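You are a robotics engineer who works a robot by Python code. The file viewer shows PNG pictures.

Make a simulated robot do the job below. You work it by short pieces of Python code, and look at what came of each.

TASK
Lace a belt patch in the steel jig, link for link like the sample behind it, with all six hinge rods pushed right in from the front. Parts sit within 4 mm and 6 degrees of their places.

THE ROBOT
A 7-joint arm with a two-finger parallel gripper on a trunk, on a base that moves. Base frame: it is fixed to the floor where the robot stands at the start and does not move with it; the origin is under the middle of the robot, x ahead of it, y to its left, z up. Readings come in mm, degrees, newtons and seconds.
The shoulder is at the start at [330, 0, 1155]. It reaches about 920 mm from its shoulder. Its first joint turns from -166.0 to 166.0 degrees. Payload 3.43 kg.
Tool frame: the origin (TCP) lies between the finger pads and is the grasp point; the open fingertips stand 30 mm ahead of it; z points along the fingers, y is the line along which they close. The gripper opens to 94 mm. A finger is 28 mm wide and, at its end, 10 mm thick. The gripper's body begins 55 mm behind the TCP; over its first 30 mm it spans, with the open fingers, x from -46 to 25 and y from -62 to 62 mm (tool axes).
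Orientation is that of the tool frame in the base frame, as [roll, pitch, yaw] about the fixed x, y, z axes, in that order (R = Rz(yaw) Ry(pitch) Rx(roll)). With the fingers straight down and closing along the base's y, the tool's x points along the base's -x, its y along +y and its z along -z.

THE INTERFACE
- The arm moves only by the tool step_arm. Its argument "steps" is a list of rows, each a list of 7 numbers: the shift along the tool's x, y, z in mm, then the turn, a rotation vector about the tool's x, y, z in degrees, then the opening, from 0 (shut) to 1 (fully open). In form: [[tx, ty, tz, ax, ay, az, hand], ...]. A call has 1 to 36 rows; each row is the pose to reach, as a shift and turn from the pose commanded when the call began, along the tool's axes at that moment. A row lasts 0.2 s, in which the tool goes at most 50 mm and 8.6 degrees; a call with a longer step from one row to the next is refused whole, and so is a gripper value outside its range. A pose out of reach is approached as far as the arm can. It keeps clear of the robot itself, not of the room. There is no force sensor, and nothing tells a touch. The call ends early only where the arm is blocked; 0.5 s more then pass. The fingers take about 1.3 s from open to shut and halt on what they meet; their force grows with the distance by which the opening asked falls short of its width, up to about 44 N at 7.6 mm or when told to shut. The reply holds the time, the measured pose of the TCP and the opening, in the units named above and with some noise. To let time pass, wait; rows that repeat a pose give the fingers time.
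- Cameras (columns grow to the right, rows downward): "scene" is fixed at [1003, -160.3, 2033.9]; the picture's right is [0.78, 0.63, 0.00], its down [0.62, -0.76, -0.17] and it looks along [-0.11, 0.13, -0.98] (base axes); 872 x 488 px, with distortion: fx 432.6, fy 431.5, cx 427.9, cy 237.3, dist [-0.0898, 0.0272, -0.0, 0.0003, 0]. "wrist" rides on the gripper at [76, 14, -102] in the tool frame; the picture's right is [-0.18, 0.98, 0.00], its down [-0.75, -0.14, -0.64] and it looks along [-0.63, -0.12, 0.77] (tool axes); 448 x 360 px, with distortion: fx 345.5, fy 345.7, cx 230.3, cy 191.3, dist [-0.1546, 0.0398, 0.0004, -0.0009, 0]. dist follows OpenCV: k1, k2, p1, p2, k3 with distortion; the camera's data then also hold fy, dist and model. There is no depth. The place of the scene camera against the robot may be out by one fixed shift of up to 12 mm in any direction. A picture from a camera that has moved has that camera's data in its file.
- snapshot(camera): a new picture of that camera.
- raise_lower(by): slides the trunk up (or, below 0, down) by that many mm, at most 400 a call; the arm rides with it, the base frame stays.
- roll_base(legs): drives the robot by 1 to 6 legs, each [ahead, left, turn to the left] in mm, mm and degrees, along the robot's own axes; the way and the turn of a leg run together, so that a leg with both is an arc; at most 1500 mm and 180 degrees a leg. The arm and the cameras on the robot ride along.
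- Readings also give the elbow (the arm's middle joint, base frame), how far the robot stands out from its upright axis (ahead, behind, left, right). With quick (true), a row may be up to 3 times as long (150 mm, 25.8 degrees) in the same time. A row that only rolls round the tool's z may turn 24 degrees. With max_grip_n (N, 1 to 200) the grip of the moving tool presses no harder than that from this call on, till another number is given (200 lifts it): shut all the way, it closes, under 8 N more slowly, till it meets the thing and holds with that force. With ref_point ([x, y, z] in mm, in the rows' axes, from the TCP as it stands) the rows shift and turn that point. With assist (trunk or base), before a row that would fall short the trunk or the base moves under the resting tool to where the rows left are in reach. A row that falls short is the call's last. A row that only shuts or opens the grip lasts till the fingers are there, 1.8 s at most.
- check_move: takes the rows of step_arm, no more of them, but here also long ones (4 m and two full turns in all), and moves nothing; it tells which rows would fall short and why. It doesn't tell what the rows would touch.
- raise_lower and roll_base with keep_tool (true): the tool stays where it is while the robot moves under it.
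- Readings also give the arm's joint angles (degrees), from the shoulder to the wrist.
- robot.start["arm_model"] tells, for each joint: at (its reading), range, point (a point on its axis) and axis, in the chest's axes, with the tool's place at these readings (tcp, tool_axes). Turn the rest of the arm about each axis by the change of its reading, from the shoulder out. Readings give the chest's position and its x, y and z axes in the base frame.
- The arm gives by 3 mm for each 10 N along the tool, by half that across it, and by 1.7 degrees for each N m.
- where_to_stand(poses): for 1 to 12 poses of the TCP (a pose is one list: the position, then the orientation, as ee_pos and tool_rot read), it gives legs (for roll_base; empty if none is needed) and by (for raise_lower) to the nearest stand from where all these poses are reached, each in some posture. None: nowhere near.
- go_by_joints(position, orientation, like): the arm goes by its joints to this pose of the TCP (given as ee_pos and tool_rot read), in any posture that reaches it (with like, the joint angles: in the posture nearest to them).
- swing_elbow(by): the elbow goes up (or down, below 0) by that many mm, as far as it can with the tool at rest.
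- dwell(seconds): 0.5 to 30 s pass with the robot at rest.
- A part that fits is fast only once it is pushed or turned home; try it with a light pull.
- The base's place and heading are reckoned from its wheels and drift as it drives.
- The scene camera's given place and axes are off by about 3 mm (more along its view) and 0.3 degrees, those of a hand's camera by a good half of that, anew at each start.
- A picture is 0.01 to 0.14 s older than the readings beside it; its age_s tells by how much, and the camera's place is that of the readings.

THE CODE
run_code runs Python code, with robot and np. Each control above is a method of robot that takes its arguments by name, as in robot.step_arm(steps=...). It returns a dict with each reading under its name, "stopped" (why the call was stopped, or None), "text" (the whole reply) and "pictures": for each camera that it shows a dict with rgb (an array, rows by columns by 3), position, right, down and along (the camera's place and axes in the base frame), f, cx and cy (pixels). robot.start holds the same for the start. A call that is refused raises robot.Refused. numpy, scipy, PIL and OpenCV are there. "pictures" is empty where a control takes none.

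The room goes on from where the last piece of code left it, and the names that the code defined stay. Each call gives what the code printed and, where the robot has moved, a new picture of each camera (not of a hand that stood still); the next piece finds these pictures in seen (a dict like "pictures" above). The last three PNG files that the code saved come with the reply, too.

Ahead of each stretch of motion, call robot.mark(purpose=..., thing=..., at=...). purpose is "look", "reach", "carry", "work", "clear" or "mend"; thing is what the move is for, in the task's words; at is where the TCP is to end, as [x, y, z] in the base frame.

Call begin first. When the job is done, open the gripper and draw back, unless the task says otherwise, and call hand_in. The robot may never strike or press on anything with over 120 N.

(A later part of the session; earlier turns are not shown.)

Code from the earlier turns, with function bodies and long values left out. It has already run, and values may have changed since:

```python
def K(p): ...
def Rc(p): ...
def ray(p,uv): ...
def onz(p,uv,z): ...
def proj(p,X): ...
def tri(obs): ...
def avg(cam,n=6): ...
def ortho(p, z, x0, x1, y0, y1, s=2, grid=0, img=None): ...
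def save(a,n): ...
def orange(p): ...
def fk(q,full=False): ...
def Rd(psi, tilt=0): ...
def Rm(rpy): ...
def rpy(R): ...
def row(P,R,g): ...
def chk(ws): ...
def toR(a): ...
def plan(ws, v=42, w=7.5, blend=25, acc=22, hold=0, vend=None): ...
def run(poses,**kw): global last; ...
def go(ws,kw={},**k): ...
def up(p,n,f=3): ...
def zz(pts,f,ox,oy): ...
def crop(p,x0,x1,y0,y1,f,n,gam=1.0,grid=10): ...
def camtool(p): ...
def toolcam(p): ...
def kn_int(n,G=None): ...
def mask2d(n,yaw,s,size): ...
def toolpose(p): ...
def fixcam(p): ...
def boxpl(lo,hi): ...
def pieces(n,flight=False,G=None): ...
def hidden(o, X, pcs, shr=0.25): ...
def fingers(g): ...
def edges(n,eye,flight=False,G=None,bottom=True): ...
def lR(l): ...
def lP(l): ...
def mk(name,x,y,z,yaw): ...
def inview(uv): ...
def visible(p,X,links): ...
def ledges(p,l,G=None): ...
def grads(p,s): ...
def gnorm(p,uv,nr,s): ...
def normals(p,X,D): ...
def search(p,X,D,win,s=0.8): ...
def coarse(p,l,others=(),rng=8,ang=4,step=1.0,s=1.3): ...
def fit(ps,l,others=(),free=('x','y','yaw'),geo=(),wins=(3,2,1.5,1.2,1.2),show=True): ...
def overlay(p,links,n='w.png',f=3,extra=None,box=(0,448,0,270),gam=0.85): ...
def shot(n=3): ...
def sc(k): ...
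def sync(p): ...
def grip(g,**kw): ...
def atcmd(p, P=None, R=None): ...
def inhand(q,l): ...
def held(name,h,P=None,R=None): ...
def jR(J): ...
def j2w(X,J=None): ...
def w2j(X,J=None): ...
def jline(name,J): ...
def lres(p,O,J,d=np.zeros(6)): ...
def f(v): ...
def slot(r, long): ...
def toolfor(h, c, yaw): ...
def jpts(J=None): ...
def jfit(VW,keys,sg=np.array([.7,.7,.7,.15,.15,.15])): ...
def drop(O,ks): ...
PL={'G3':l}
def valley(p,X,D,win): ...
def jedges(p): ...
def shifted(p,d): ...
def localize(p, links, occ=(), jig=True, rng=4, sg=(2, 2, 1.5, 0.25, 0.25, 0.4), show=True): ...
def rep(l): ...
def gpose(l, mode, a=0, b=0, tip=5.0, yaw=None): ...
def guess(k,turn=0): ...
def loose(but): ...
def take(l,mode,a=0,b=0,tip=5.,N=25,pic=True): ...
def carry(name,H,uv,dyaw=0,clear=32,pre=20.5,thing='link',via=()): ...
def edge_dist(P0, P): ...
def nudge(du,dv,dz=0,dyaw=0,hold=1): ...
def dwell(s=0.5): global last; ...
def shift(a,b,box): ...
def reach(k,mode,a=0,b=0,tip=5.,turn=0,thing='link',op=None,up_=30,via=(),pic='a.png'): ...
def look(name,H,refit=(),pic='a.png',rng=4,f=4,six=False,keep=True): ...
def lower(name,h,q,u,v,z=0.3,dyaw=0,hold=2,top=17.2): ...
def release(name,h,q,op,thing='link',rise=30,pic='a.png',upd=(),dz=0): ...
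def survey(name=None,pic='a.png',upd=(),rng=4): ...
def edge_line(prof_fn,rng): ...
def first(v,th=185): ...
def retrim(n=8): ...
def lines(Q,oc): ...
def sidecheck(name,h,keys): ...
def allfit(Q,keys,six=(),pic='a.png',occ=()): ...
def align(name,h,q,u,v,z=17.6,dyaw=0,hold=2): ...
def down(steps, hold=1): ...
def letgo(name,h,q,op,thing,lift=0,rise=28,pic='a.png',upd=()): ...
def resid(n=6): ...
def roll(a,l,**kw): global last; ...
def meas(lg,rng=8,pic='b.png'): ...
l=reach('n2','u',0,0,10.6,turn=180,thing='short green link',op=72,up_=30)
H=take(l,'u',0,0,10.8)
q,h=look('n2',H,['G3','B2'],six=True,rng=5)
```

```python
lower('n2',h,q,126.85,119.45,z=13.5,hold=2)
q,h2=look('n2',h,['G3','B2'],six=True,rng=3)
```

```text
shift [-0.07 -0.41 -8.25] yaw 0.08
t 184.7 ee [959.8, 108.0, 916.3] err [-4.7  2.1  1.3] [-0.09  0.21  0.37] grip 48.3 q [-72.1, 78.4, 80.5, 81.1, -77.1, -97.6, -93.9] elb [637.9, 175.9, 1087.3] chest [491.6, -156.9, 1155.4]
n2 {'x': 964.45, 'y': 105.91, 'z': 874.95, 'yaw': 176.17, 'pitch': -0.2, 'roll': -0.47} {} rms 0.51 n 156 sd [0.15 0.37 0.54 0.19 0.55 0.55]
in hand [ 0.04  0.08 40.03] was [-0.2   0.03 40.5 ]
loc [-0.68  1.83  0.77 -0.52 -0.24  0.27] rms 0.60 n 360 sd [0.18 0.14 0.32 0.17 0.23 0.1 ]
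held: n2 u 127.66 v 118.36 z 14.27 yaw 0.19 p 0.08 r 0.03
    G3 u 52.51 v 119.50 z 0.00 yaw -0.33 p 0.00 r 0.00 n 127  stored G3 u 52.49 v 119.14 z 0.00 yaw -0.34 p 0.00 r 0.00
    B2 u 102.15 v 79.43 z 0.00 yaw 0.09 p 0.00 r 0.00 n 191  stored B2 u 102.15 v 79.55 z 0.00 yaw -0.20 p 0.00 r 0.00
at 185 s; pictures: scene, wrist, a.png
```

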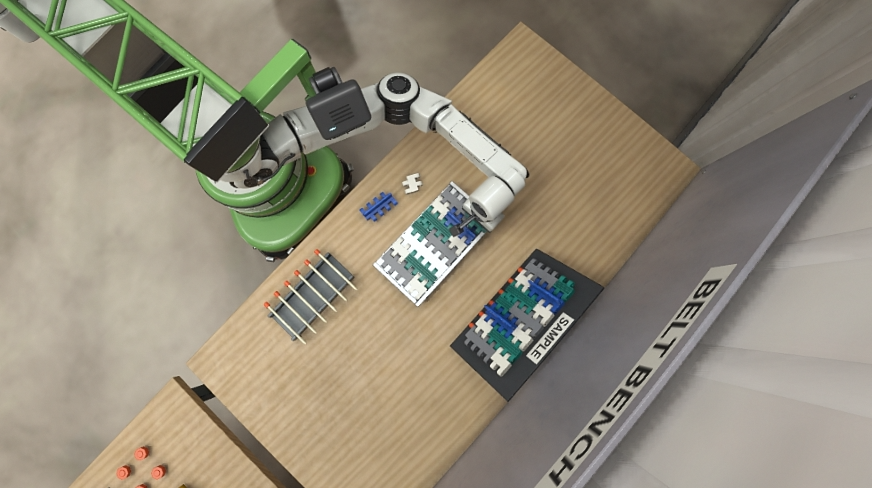

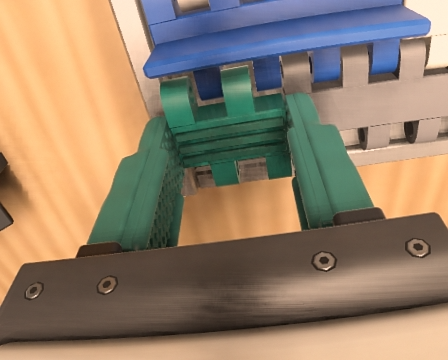

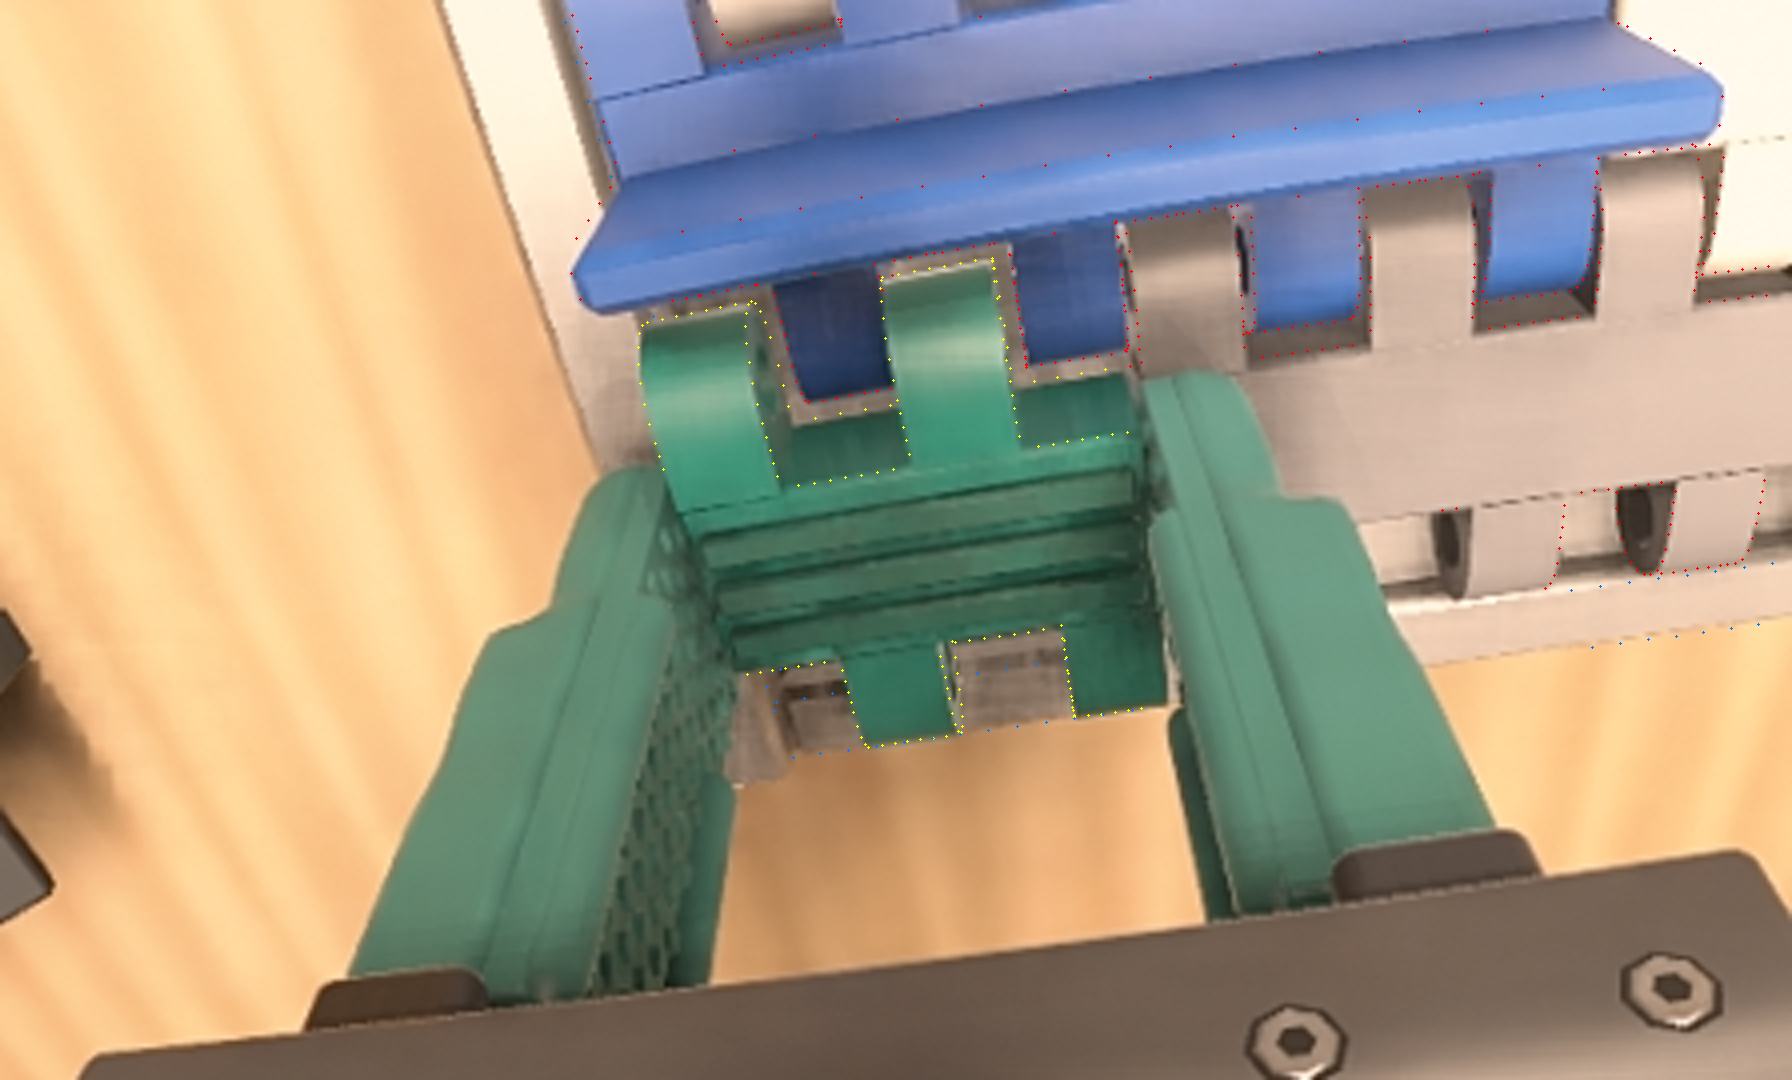

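```python
down([(-.5,.35,-.2),(-.9,.6,-.6),(-1.0,.7,-2.2),(-1.0,.7,-4.4),(-1.0,.7,-6.2),(-1.0,.7,-6.8)],hold=2)
q,h2=look('n2',h,['G3','B2'],six=True,rng=3)
```

```text
t 186.4 ee [958.3, 109.0, 910.4] err [-5.3  2.3  2.2] [0.03 0.4  0.27] grip 48.3 q [-72.4, 78.8, 81.9, 81.0, -77.8, -96.5, -93.9] elb [638.9, 180.0, 1087.8] chest [491.6, -157.5, 1154.4]
n2 {'x': 963.31, 'y': 106.28, 'z': 868.57, 'yaw': 175.98, 'pitch': -0.3, 'roll': 0.0} {} rms 0.47 n 153 sd [0.15 0.34 0.5  0.22 0.59 0.53]
in hand [ 0.45  0.24 39.62] was [-0.2   0.03 40.5 ]
loc [-0.84  1.99  1.45 -0.57 -0.24 -0.11] rms 0.72 n 364 sd [0.22 0.17 0.42 0.22 0.31 0.12]
held: n2 u 126.33 v 118.77 z 8.56 yaw -0.38 p -0.02 r 0.55
    G3 u 52.22 v 119.51 z 0.00 yaw -0.59 p 0.00 r 0.00 n 115  stored G3 u 52.49 v 119.14 z 0.00 yaw -0.34 p 0.00 r 0.00
    B2 u 102.27 v 79.47 z 0.00 yaw -0.08 p 0.00 r 0.00 n 210  stored B2 u 102.15 v 79.55 z 0.00 yaw -0.20 p 0.00 r 0.00
at 186 s; pictures: scene, wrist, a.png
```

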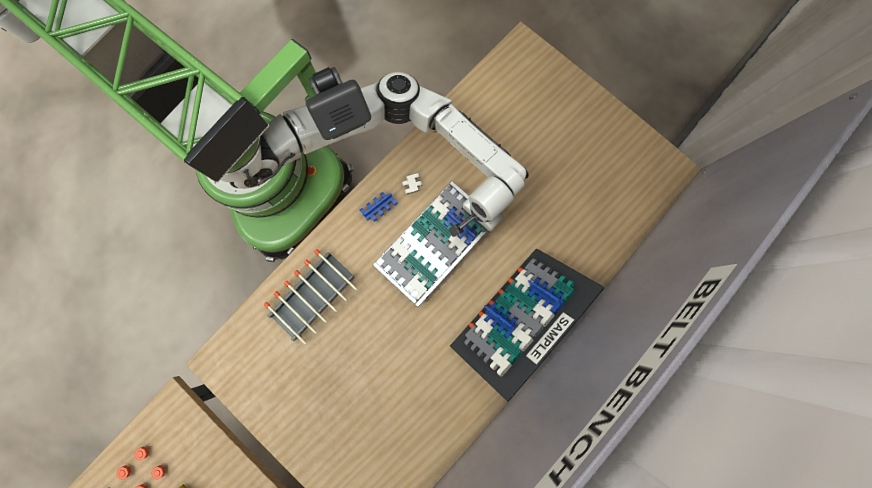

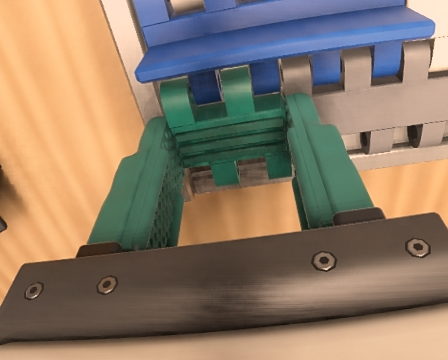

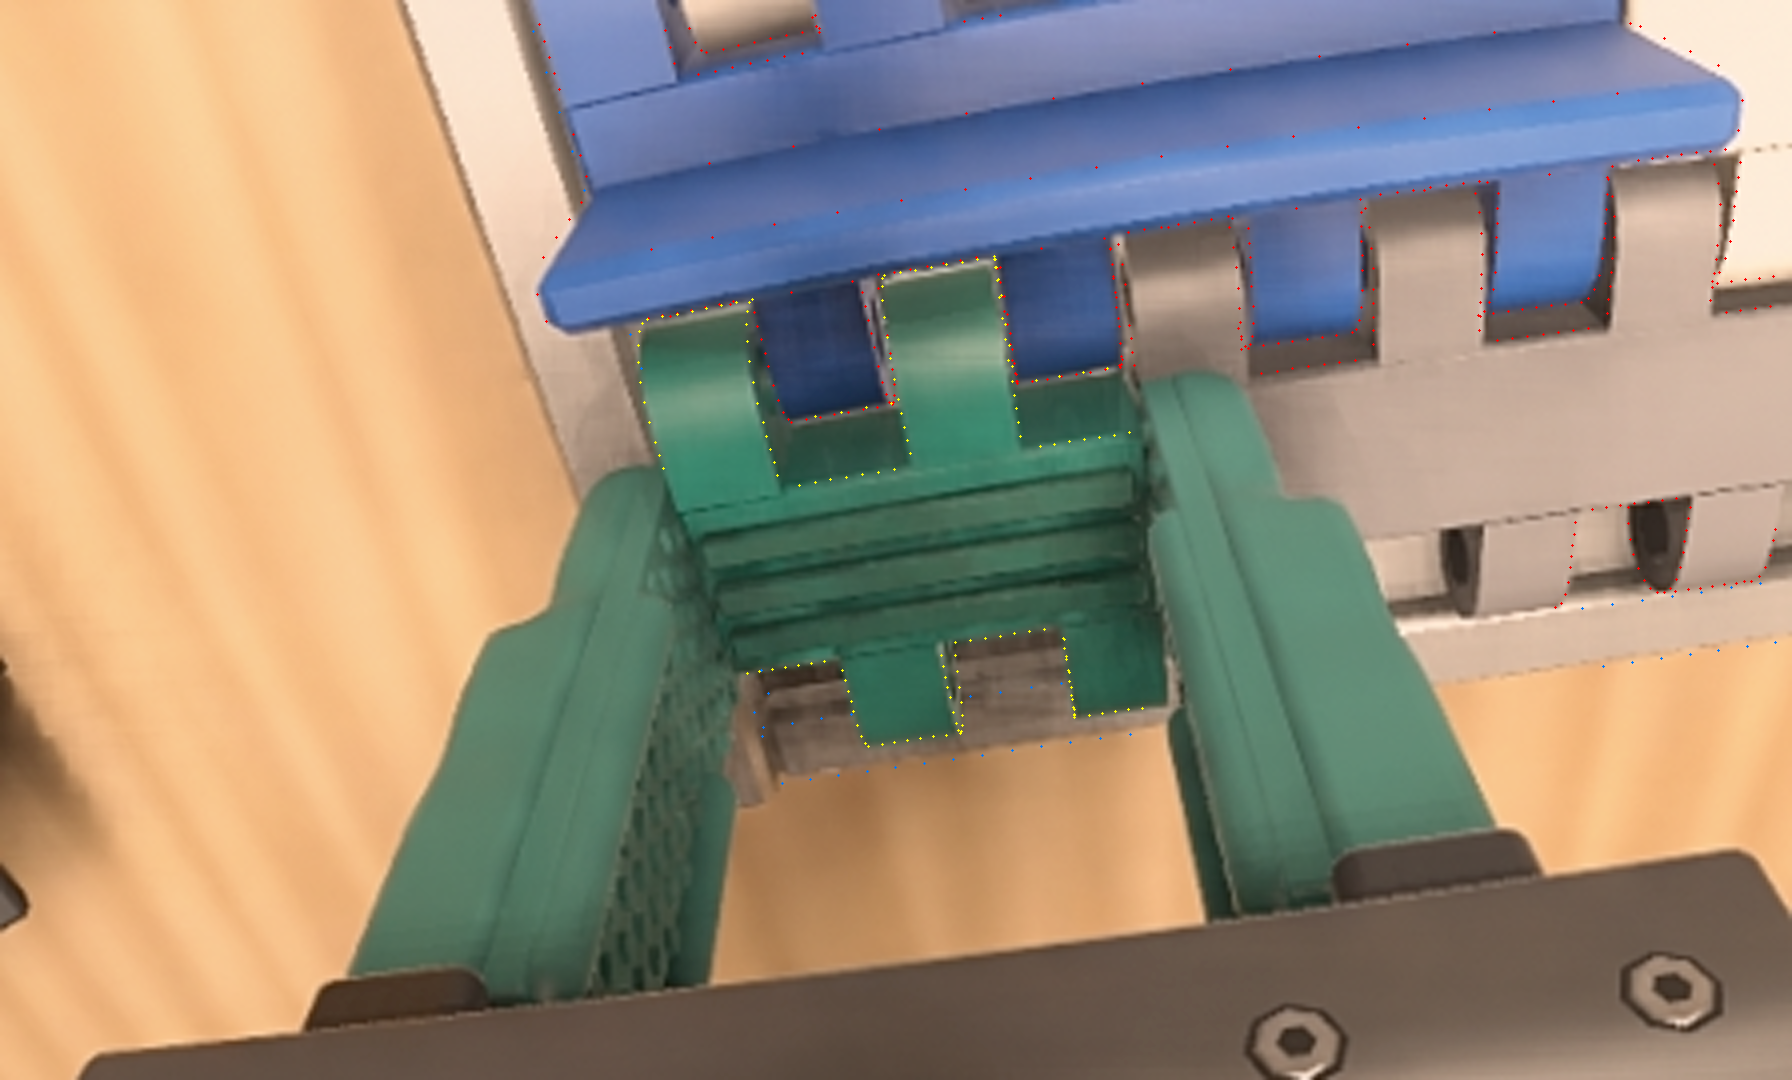

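```python
q=letgo('n2',h,q,56,'short green link',rise=34)
```

```text
t 188.4 ee [958.0, 109.1, 943.0] err [-5.6  2.4  0.8] [0.03 0.4  0.27] grip 56.5 q [-72.1, 81.0, 79.4, 81.3, -79.5, -99.4, -94.3] elb [640.4, 182.8, 1103.8] chest [491.7, -157.5, 1154.4]
loc [-1.56  1.62  1.27  0.2   0.45  0.61] rms 0.75 n 418 sd [0.43 0.35 0.63 0.3  0.35 0.13]
    G3 u 52.75 v 119.28 z 0.00 yaw 0.36 p 0.00 r 0.00 n 191 rms 0.48  stored G3 u 52.49 v 119.14 z 0.00 yaw -0.34 p 0.00 r 0.00
    w2 u 26.57 v 79.75 z 0.00 yaw -0.78 p 0.00 r 0.00 n 44 rms 0.36  stored w2 u 27.30 v 79.60 z 0.00 yaw 0.00 p 0.00 r 0.00
    B2 u 102.06 v 79.35 z 0.00 yaw 0.31 p 0.00 r 0.00 n 201 rms 0.66  stored B2 u 102.15 v 79.55 z 0.00 yaw -0.20 p 0.00 r 0.00
    n2 u 126.21 v 120.89 z 0.00 yaw -1.04 p 0.00 r 0.00 n 100 rms 0.58  stored n2 u 126.55 v 119.41 z 0.00 yaw -0.14 p 0.00 r 0.00
      6dof n2 u 126.10 v 121.83 z -1.43 yaw -0.68 p 0.03 r 1.36
at 188 s; pictures: scene, wrist, a.png
```

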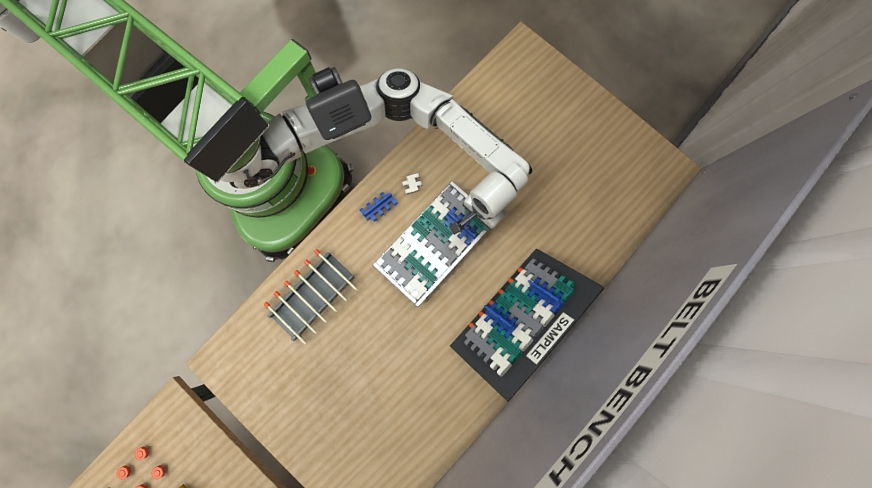

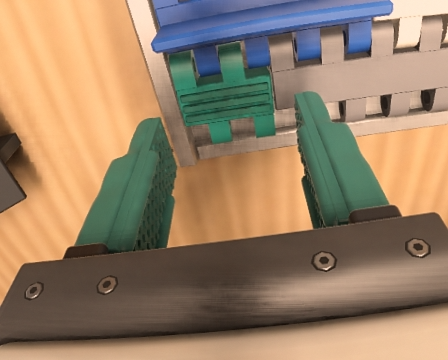

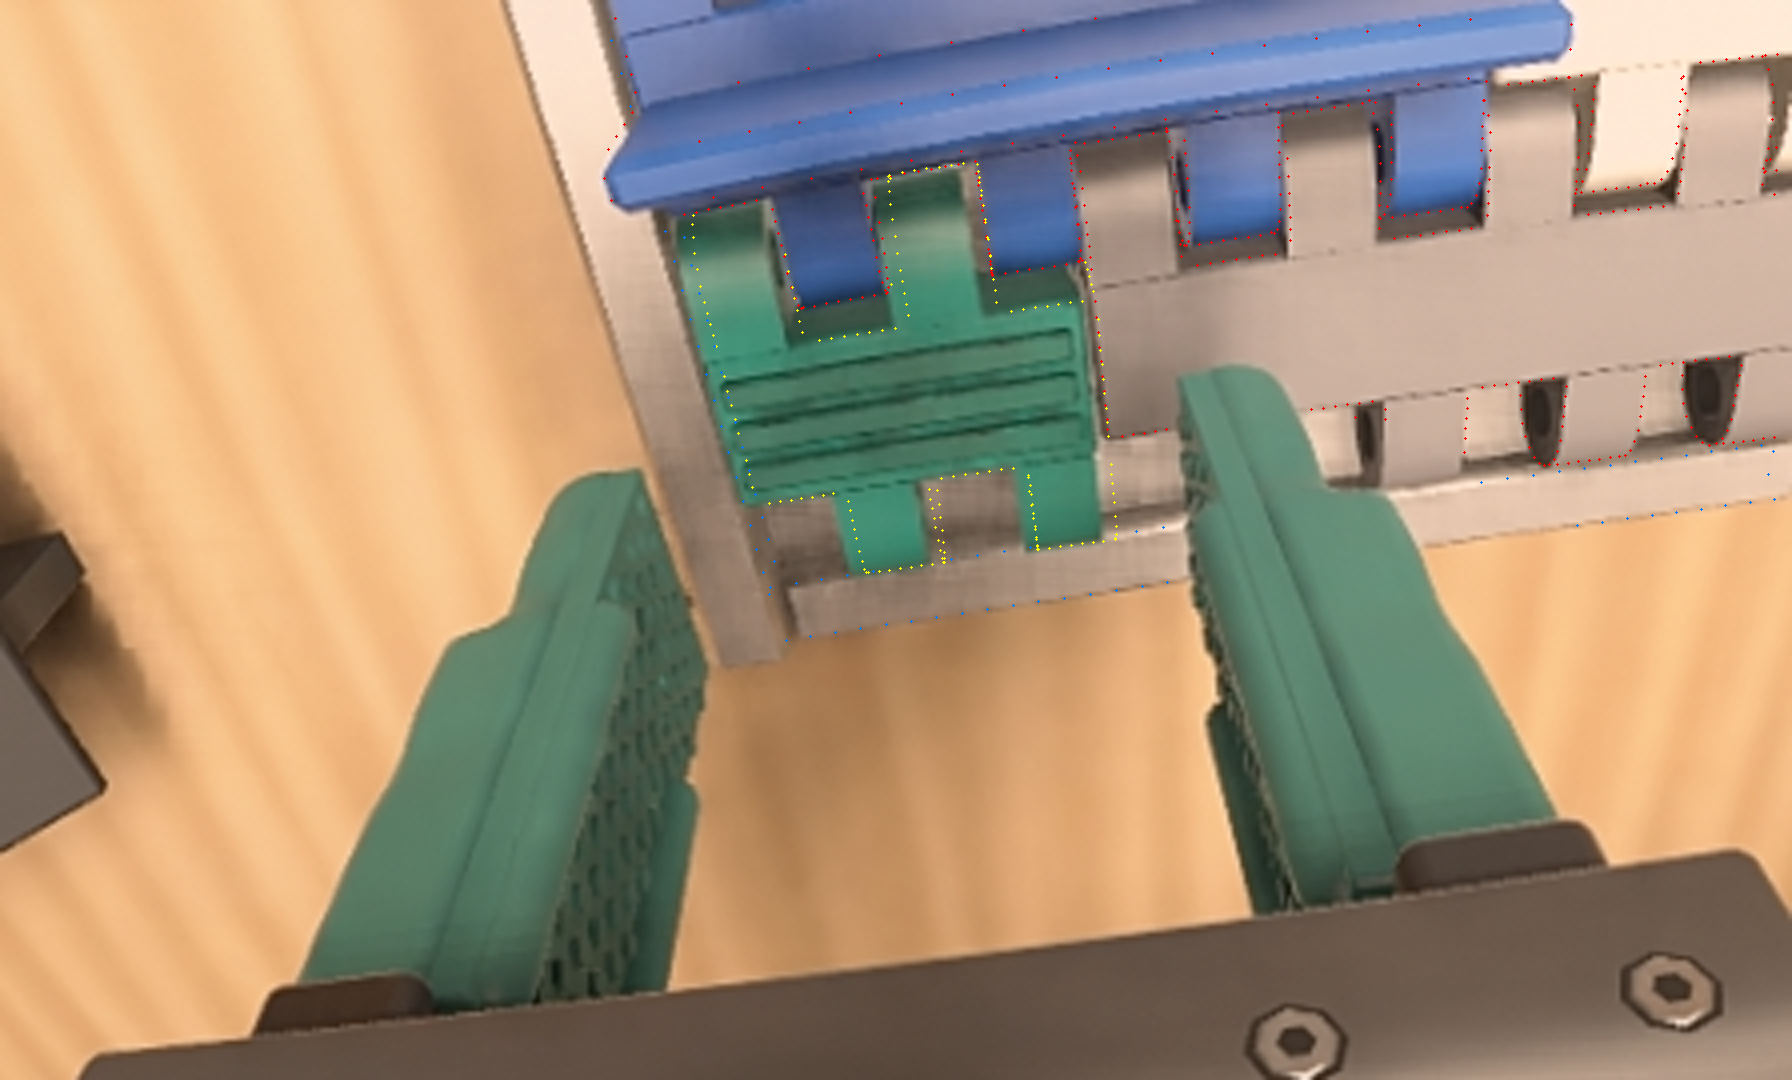

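```python
W=shot(5); Q=atcmd(W)
q=localize(Q,[v for k,v in PL.items() if k!='n2'],occ=[('n2',inhand(Q,PL['n2']))],rng=4)
o=allfit(q,['n2','G3','B2'],six=('n2',))
o2=allfit(q,['n2'],pic=None)
```

```text
loc [-1.6   1.61  1.23  0.25  0.43  0.63] rms 0.75 n 419 sd [0.43 0.35 0.63 0.3  0.35 0.13]
n2 u 128.33 v 121.23 z -0.35 yaw -0.58 p -0.29 r 0.68 n 186 rms 0.44
G3 u 52.76 v 119.28 z 0.00 yaw 0.37 p 0.00 r 0.00 n 201 rms 0.50
B2 u 101.78 v 78.70 z 0.00 yaw -0.56 p 0.00 r 0.00 n 185 rms 0.67
n2 u 128.23 v 120.93 z 0.00 yaw -0.66 p 0.00 r 0.00 n 184 rms 0.44
at 188 s; pictures: a.png
```

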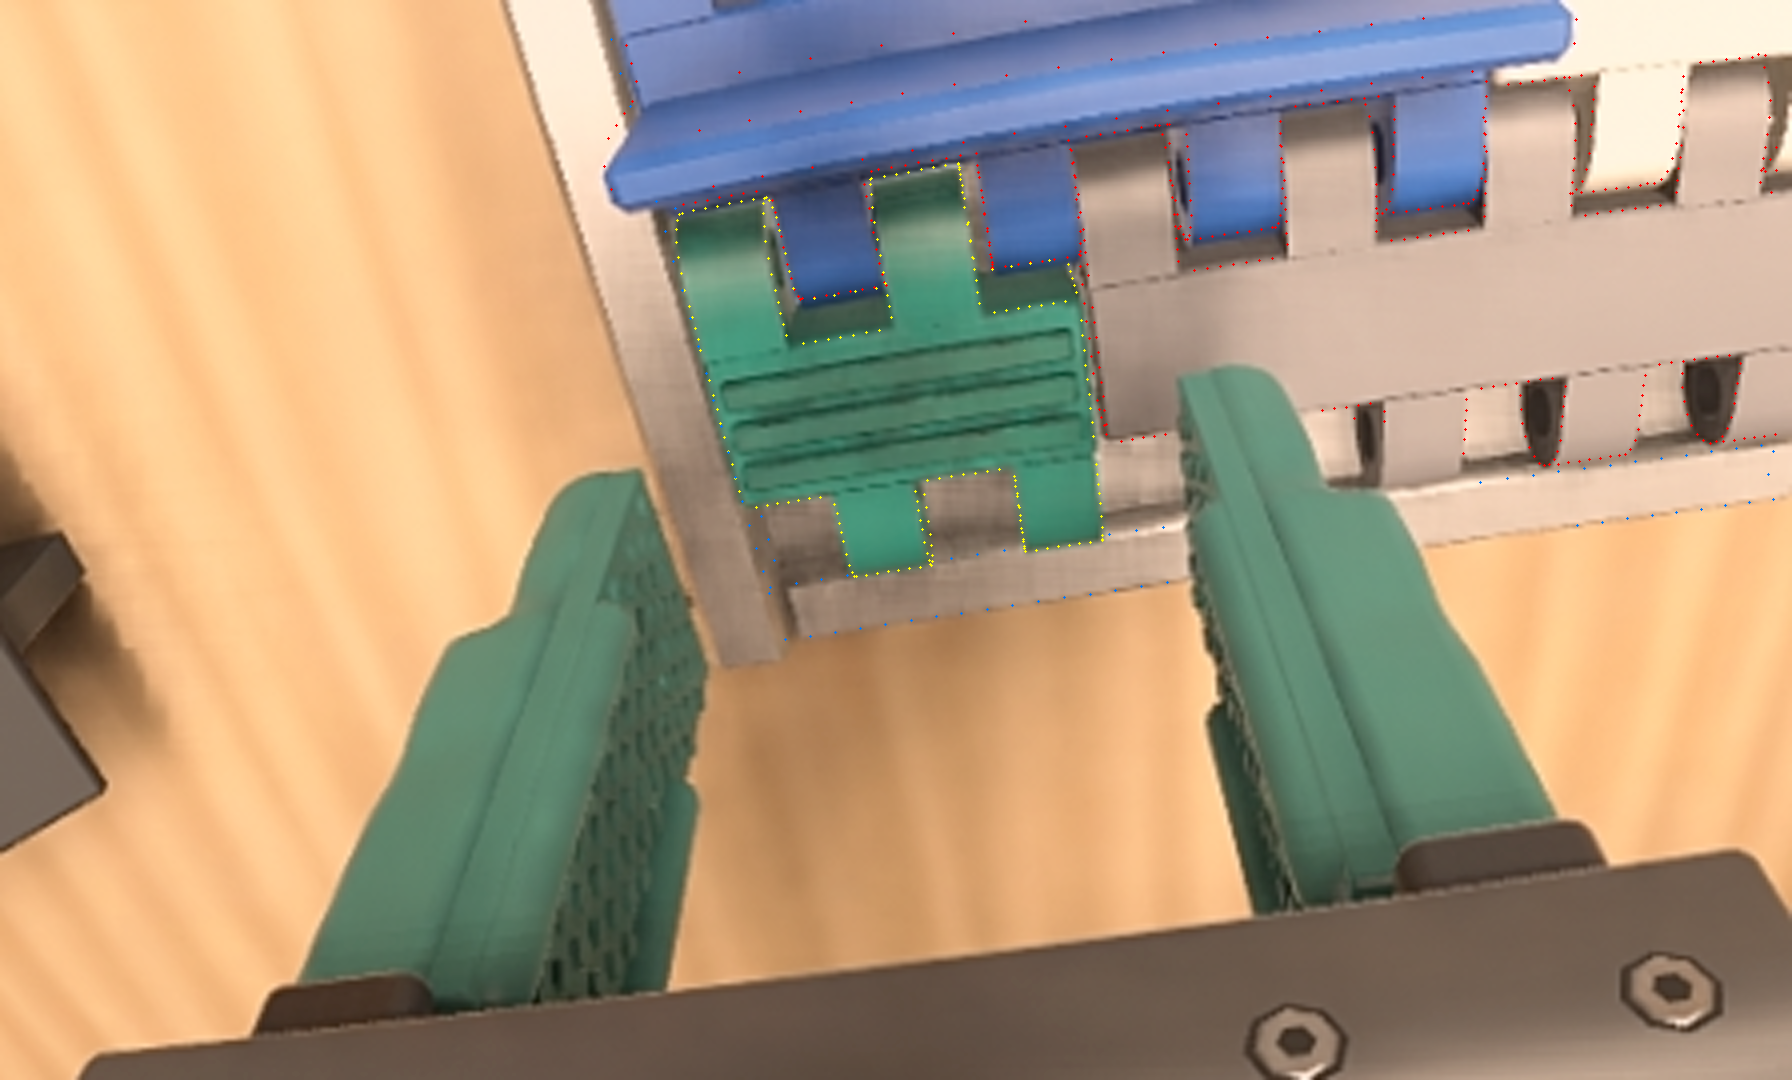

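```python
PL['n2']=o2['n2']
l=reach('w1','u',0,2.5,10.6,turn=180,thing='short white link',op=72,up_=30)
```

```text
t 190.7 ee [737.9, 86.1, 890.0] err [-6.7  0.9  2.3] [-0.11 -0.17  0.4 ] grip 72.3 q [-105.7, 77.4, 91.7, 121.6, -78.4, -95.1, -71.9] elb [428.2, 202.2, 1073.0] chest [491.6, -157.5, 1154.1]
w1 {'x': 748.54, 'y': 90.36, 'z': 815.29, 'yaw': 144.94} {} rms 0.47 n 186 sd [0.22 0.25 0.53 0.17]
guess 745.9731993299832 87.26281407035175 145.7
at 191 s; pictures: scene, wrist, a.png
```

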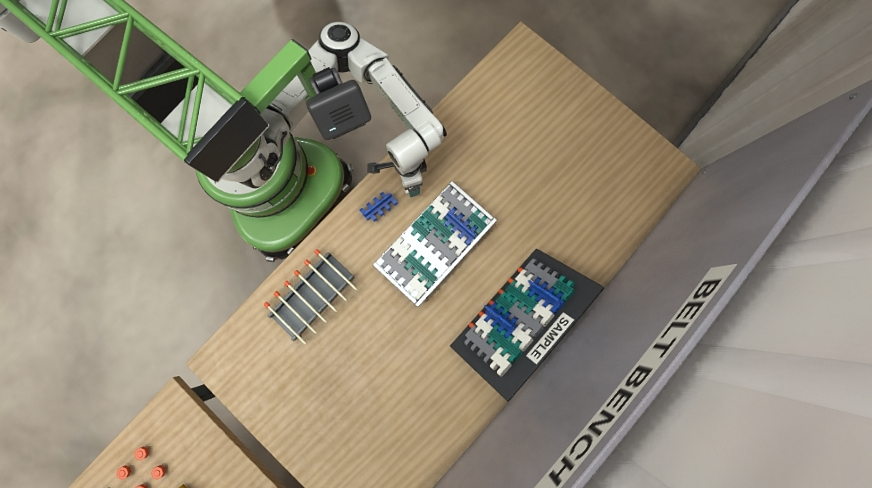

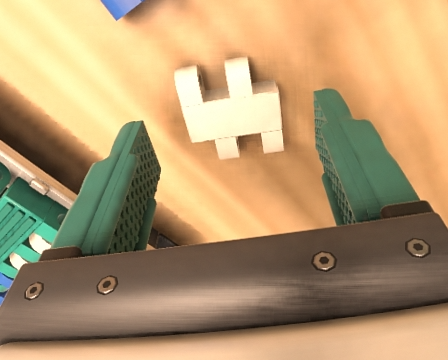

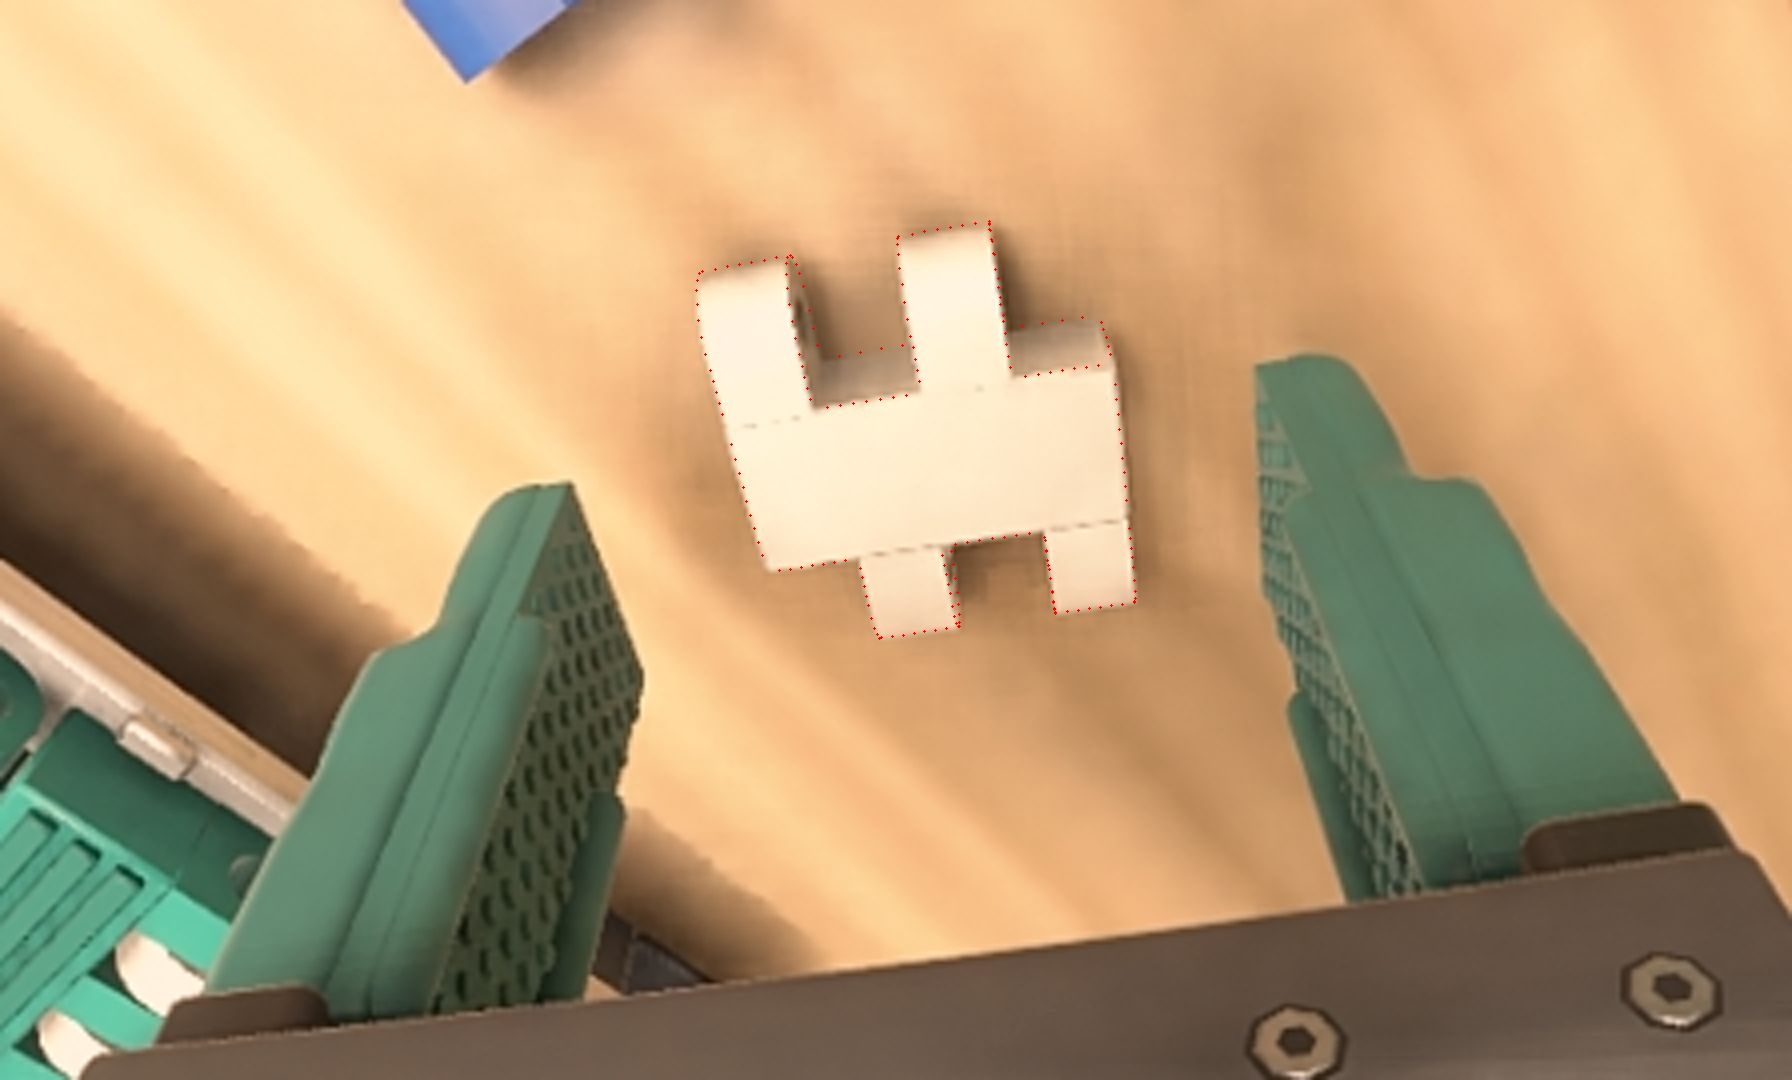

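```python
S2=avg('scene',10)
l['z']=815.8; l=fit(atcmd(shot()),l)
H=take(l,'u',0,2.5,10.6)
```

```text
w1 {'x': 748.34, 'y': 90.12, 'yaw': 144.88} {} rms 0.48 n 185 sd [0.08 0.09 0.17]
t 193.8 ee [741.0, 88.5, 858.0] err [-5.9  0.4  1.6] [-0.11  0.2   0.32] grip 48.3 q [-105.9, 76.3, 95.2, 119.7, -75.7, -92.4, -69.5] elb [430.3, 201.5, 1059.2] chest [490.7, -157.0, 1150.5]
w1 {'x': 748.82, 'y': 90.8, 'z': 815.62, 'yaw': 144.72} {} rms 0.57 n 152 sd [0.22 0.22 0.48 0.19]
w1 {'x': 748.95, 'y': 90.84, 'z': 815.24, 'yaw': 144.82, 'pitch': 0.25, 'roll': -1.6} {} rms 0.50 n 154 sd [0.32 0.36 0.63 0.2  0.52 0.61]
in hand [-3.34 -0.01 40.78]
at 194 s; pictures: scene, wrist, a.png
```

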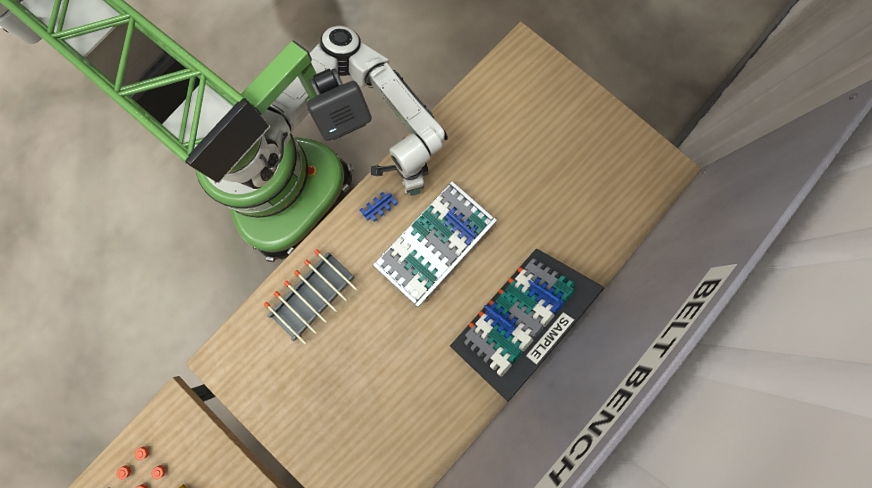

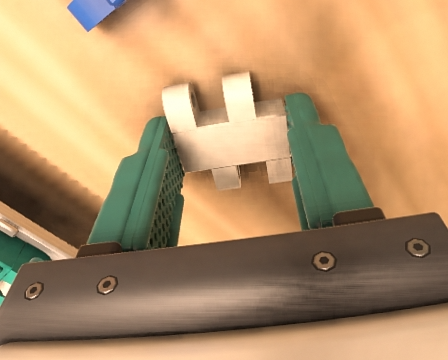

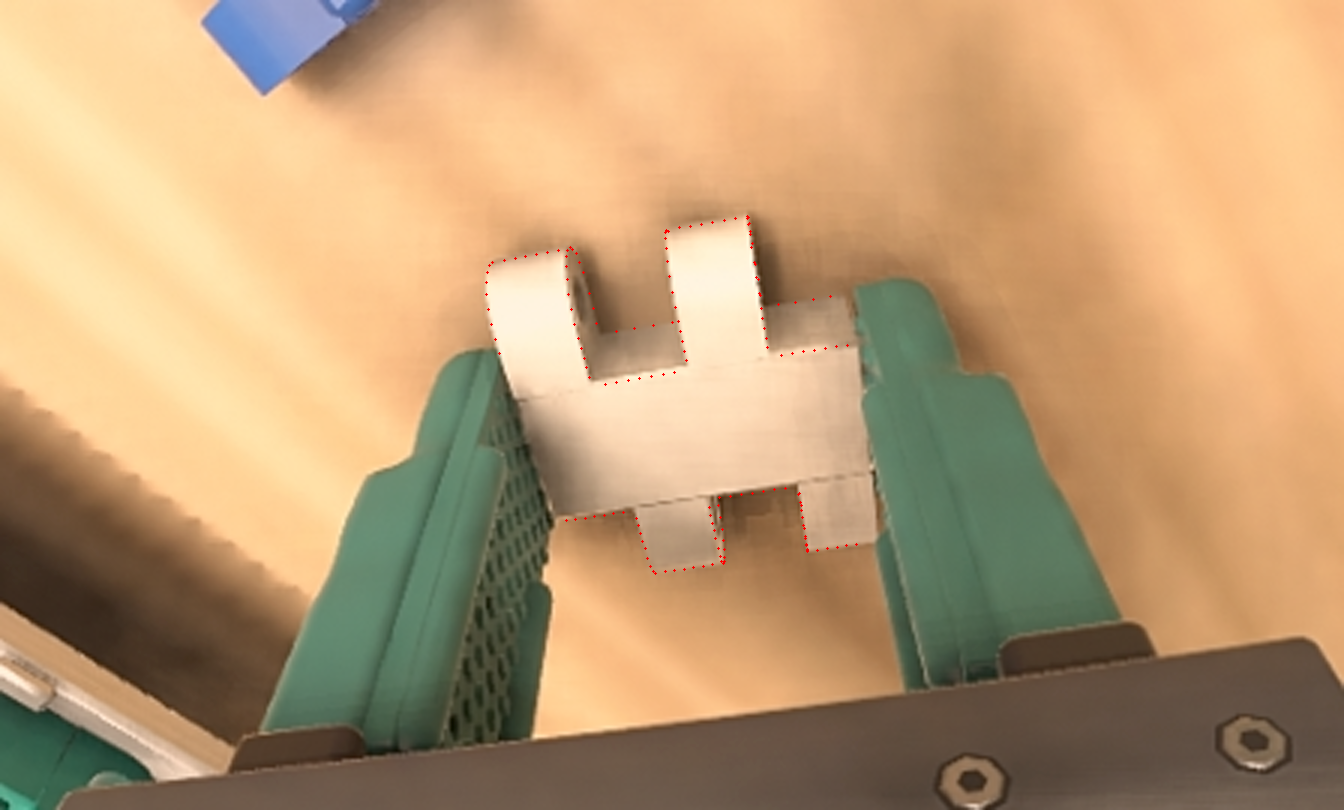

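```python
carry('w1',H,(126.65+1.5,-39.8-2.0),dyaw=180,thing='short white link',pre=20,clear=34)
q,h=look('w1',H,['G2','N2'],six=True,rng=4)
```

```text
t 196.5 ee [949.4, -53.3, 923.2] err [-4.3  2.5  1. ] [0.03 0.5  0.1 ] grip 48.3 q [-62.7, 80.3, 84.1, 97.3, -81.2, -97.4, -120.2] elb [694.4, 151.5, 1092.7] chest [492.4, -158.1, 1152.1]
w1 {'x': 954.08, 'y': -52.24, 'z': 880.97, 'yaw': 176.41, 'pitch': 0.12, 'roll': -1.46} {} rms 0.40 n 160 sd [0.11 0.36 0.51 0.15 0.44 0.59]
in hand [-3.57 -0.12 41.27] was [-3.34 -0.01 40.78]
loc [-2.08  1.08  0.28  0.    0.12 -0.27] rms 0.58 n 527 sd [0.15 0.14 0.21 0.13 0.14 0.05]
held: w1 u 126.05 v -40.62 z 19.78 yaw -0.11 p -0.00 r -1.45
    G2 u 101.90 v 1.14 z 0.00 yaw -1.28 p 0.00 r 0.00 n 82  stored G2 u 101.85 v 0.24 z 0.00 yaw -0.10 p 0.00 r 0.00
    N2 u 101.50 v -79.85 z 0.00 yaw 0.36 p 0.00 r 0.00 n 188  stored N2 u 101.50 v -79.80 z 0.00 yaw 0.04 p 0.00 r 0.00
at 197 s; pictures: scene, wrist, a.png
```

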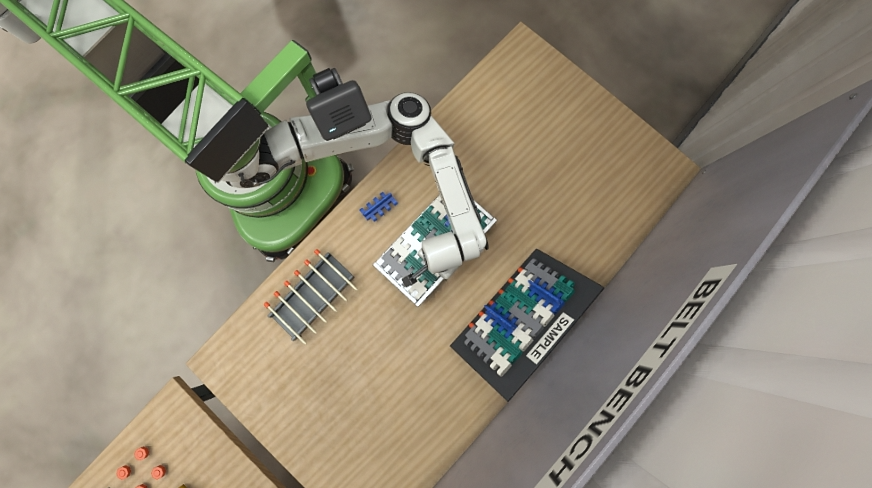

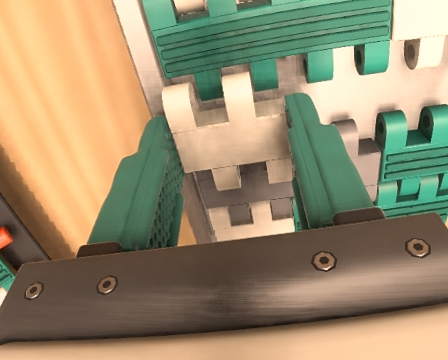

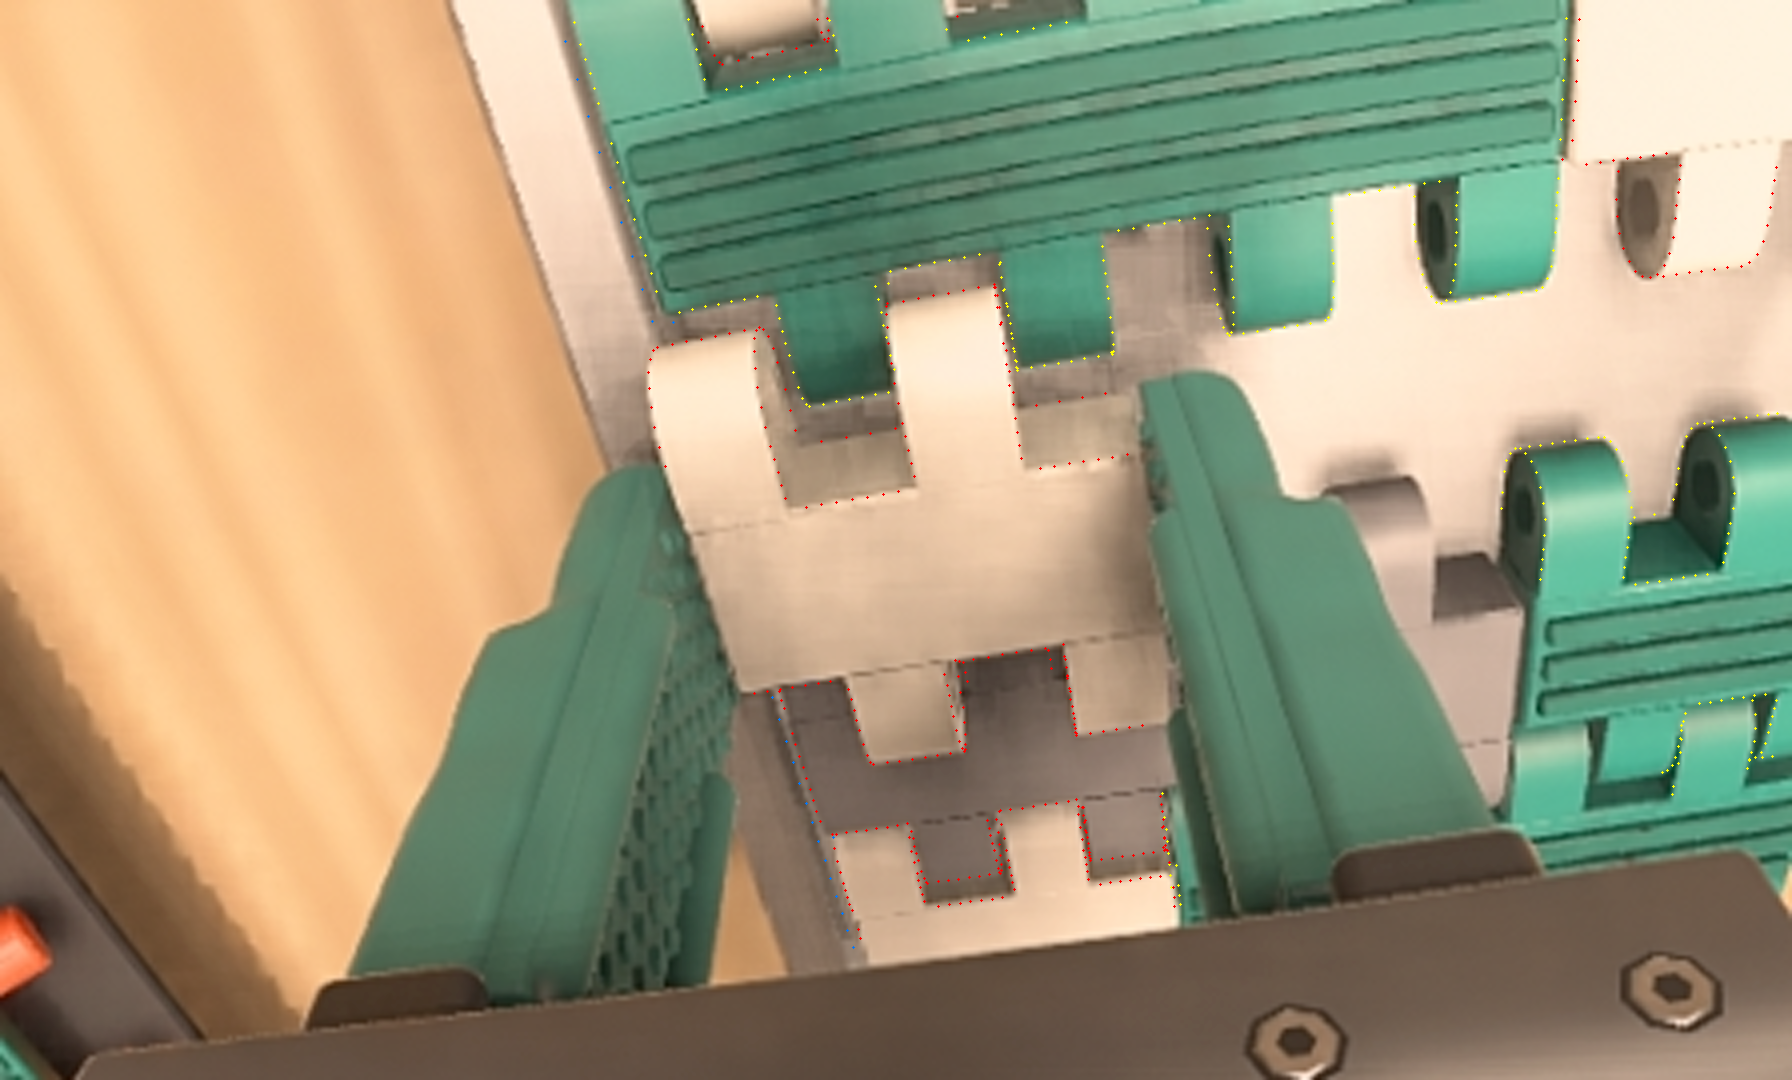

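```python
lower('w1',h,q,126.5,-39.9,z=13.0,hold=2)
q,h2=look('w1',h,['G2','N2'],six=True,rng=3)
```

```text
shift [ 0.5   0.69 -6.78] yaw 0.11
t 198.0 ee [950.5, -52.6, 917.2] err [-3.7  2.5  1.7] [ 0.02  0.4  -0.01] grip 48.3 q [-62.7, 79.7, 84.6, 97.0, -80.5, -97.0, -119.9] elb [694.6, 151.3, 1090.5] chest [492.4, -158.1, 1152.1]
w1 {'x': 954.57, 'y': -51.61, 'z': 874.23, 'yaw': 176.45, 'pitch': 0.17, 'roll': -1.42} {} rms 0.47 n 160 sd [0.13 0.47 0.65 0.18 0.52 0.63]
in hand [-3.51 -0.12 41.23] was [-3.57 -0.12 41.27]
loc [-1.26  1.06  0.75 -0.08  0.09 -0.4 ] rms 0.58 n 480 sd [0.13 0.13 0.21 0.16 0.14 0.06]
held: w1 u 127.35 v -40.00 z 13.51 yaw -0.20 p 0.08 r -1.33
    G2 u 101.94 v 1.00 z 0.00 yaw -1.30 p 0.00 r 0.00 n 92  stored G2 u 101.85 v 0.24 z 0.00 yaw -0.10 p 0.00 r 0.00
    N2 u 101.51 v -79.88 z 0.00 yaw 0.29 p 0.00 r 0.00 n 194  stored N2 u 101.50 v -79.80 z 0.00 yaw 0.04 p 0.00 r 0.00
at 198 s; pictures: scene, wrist, a.png
```

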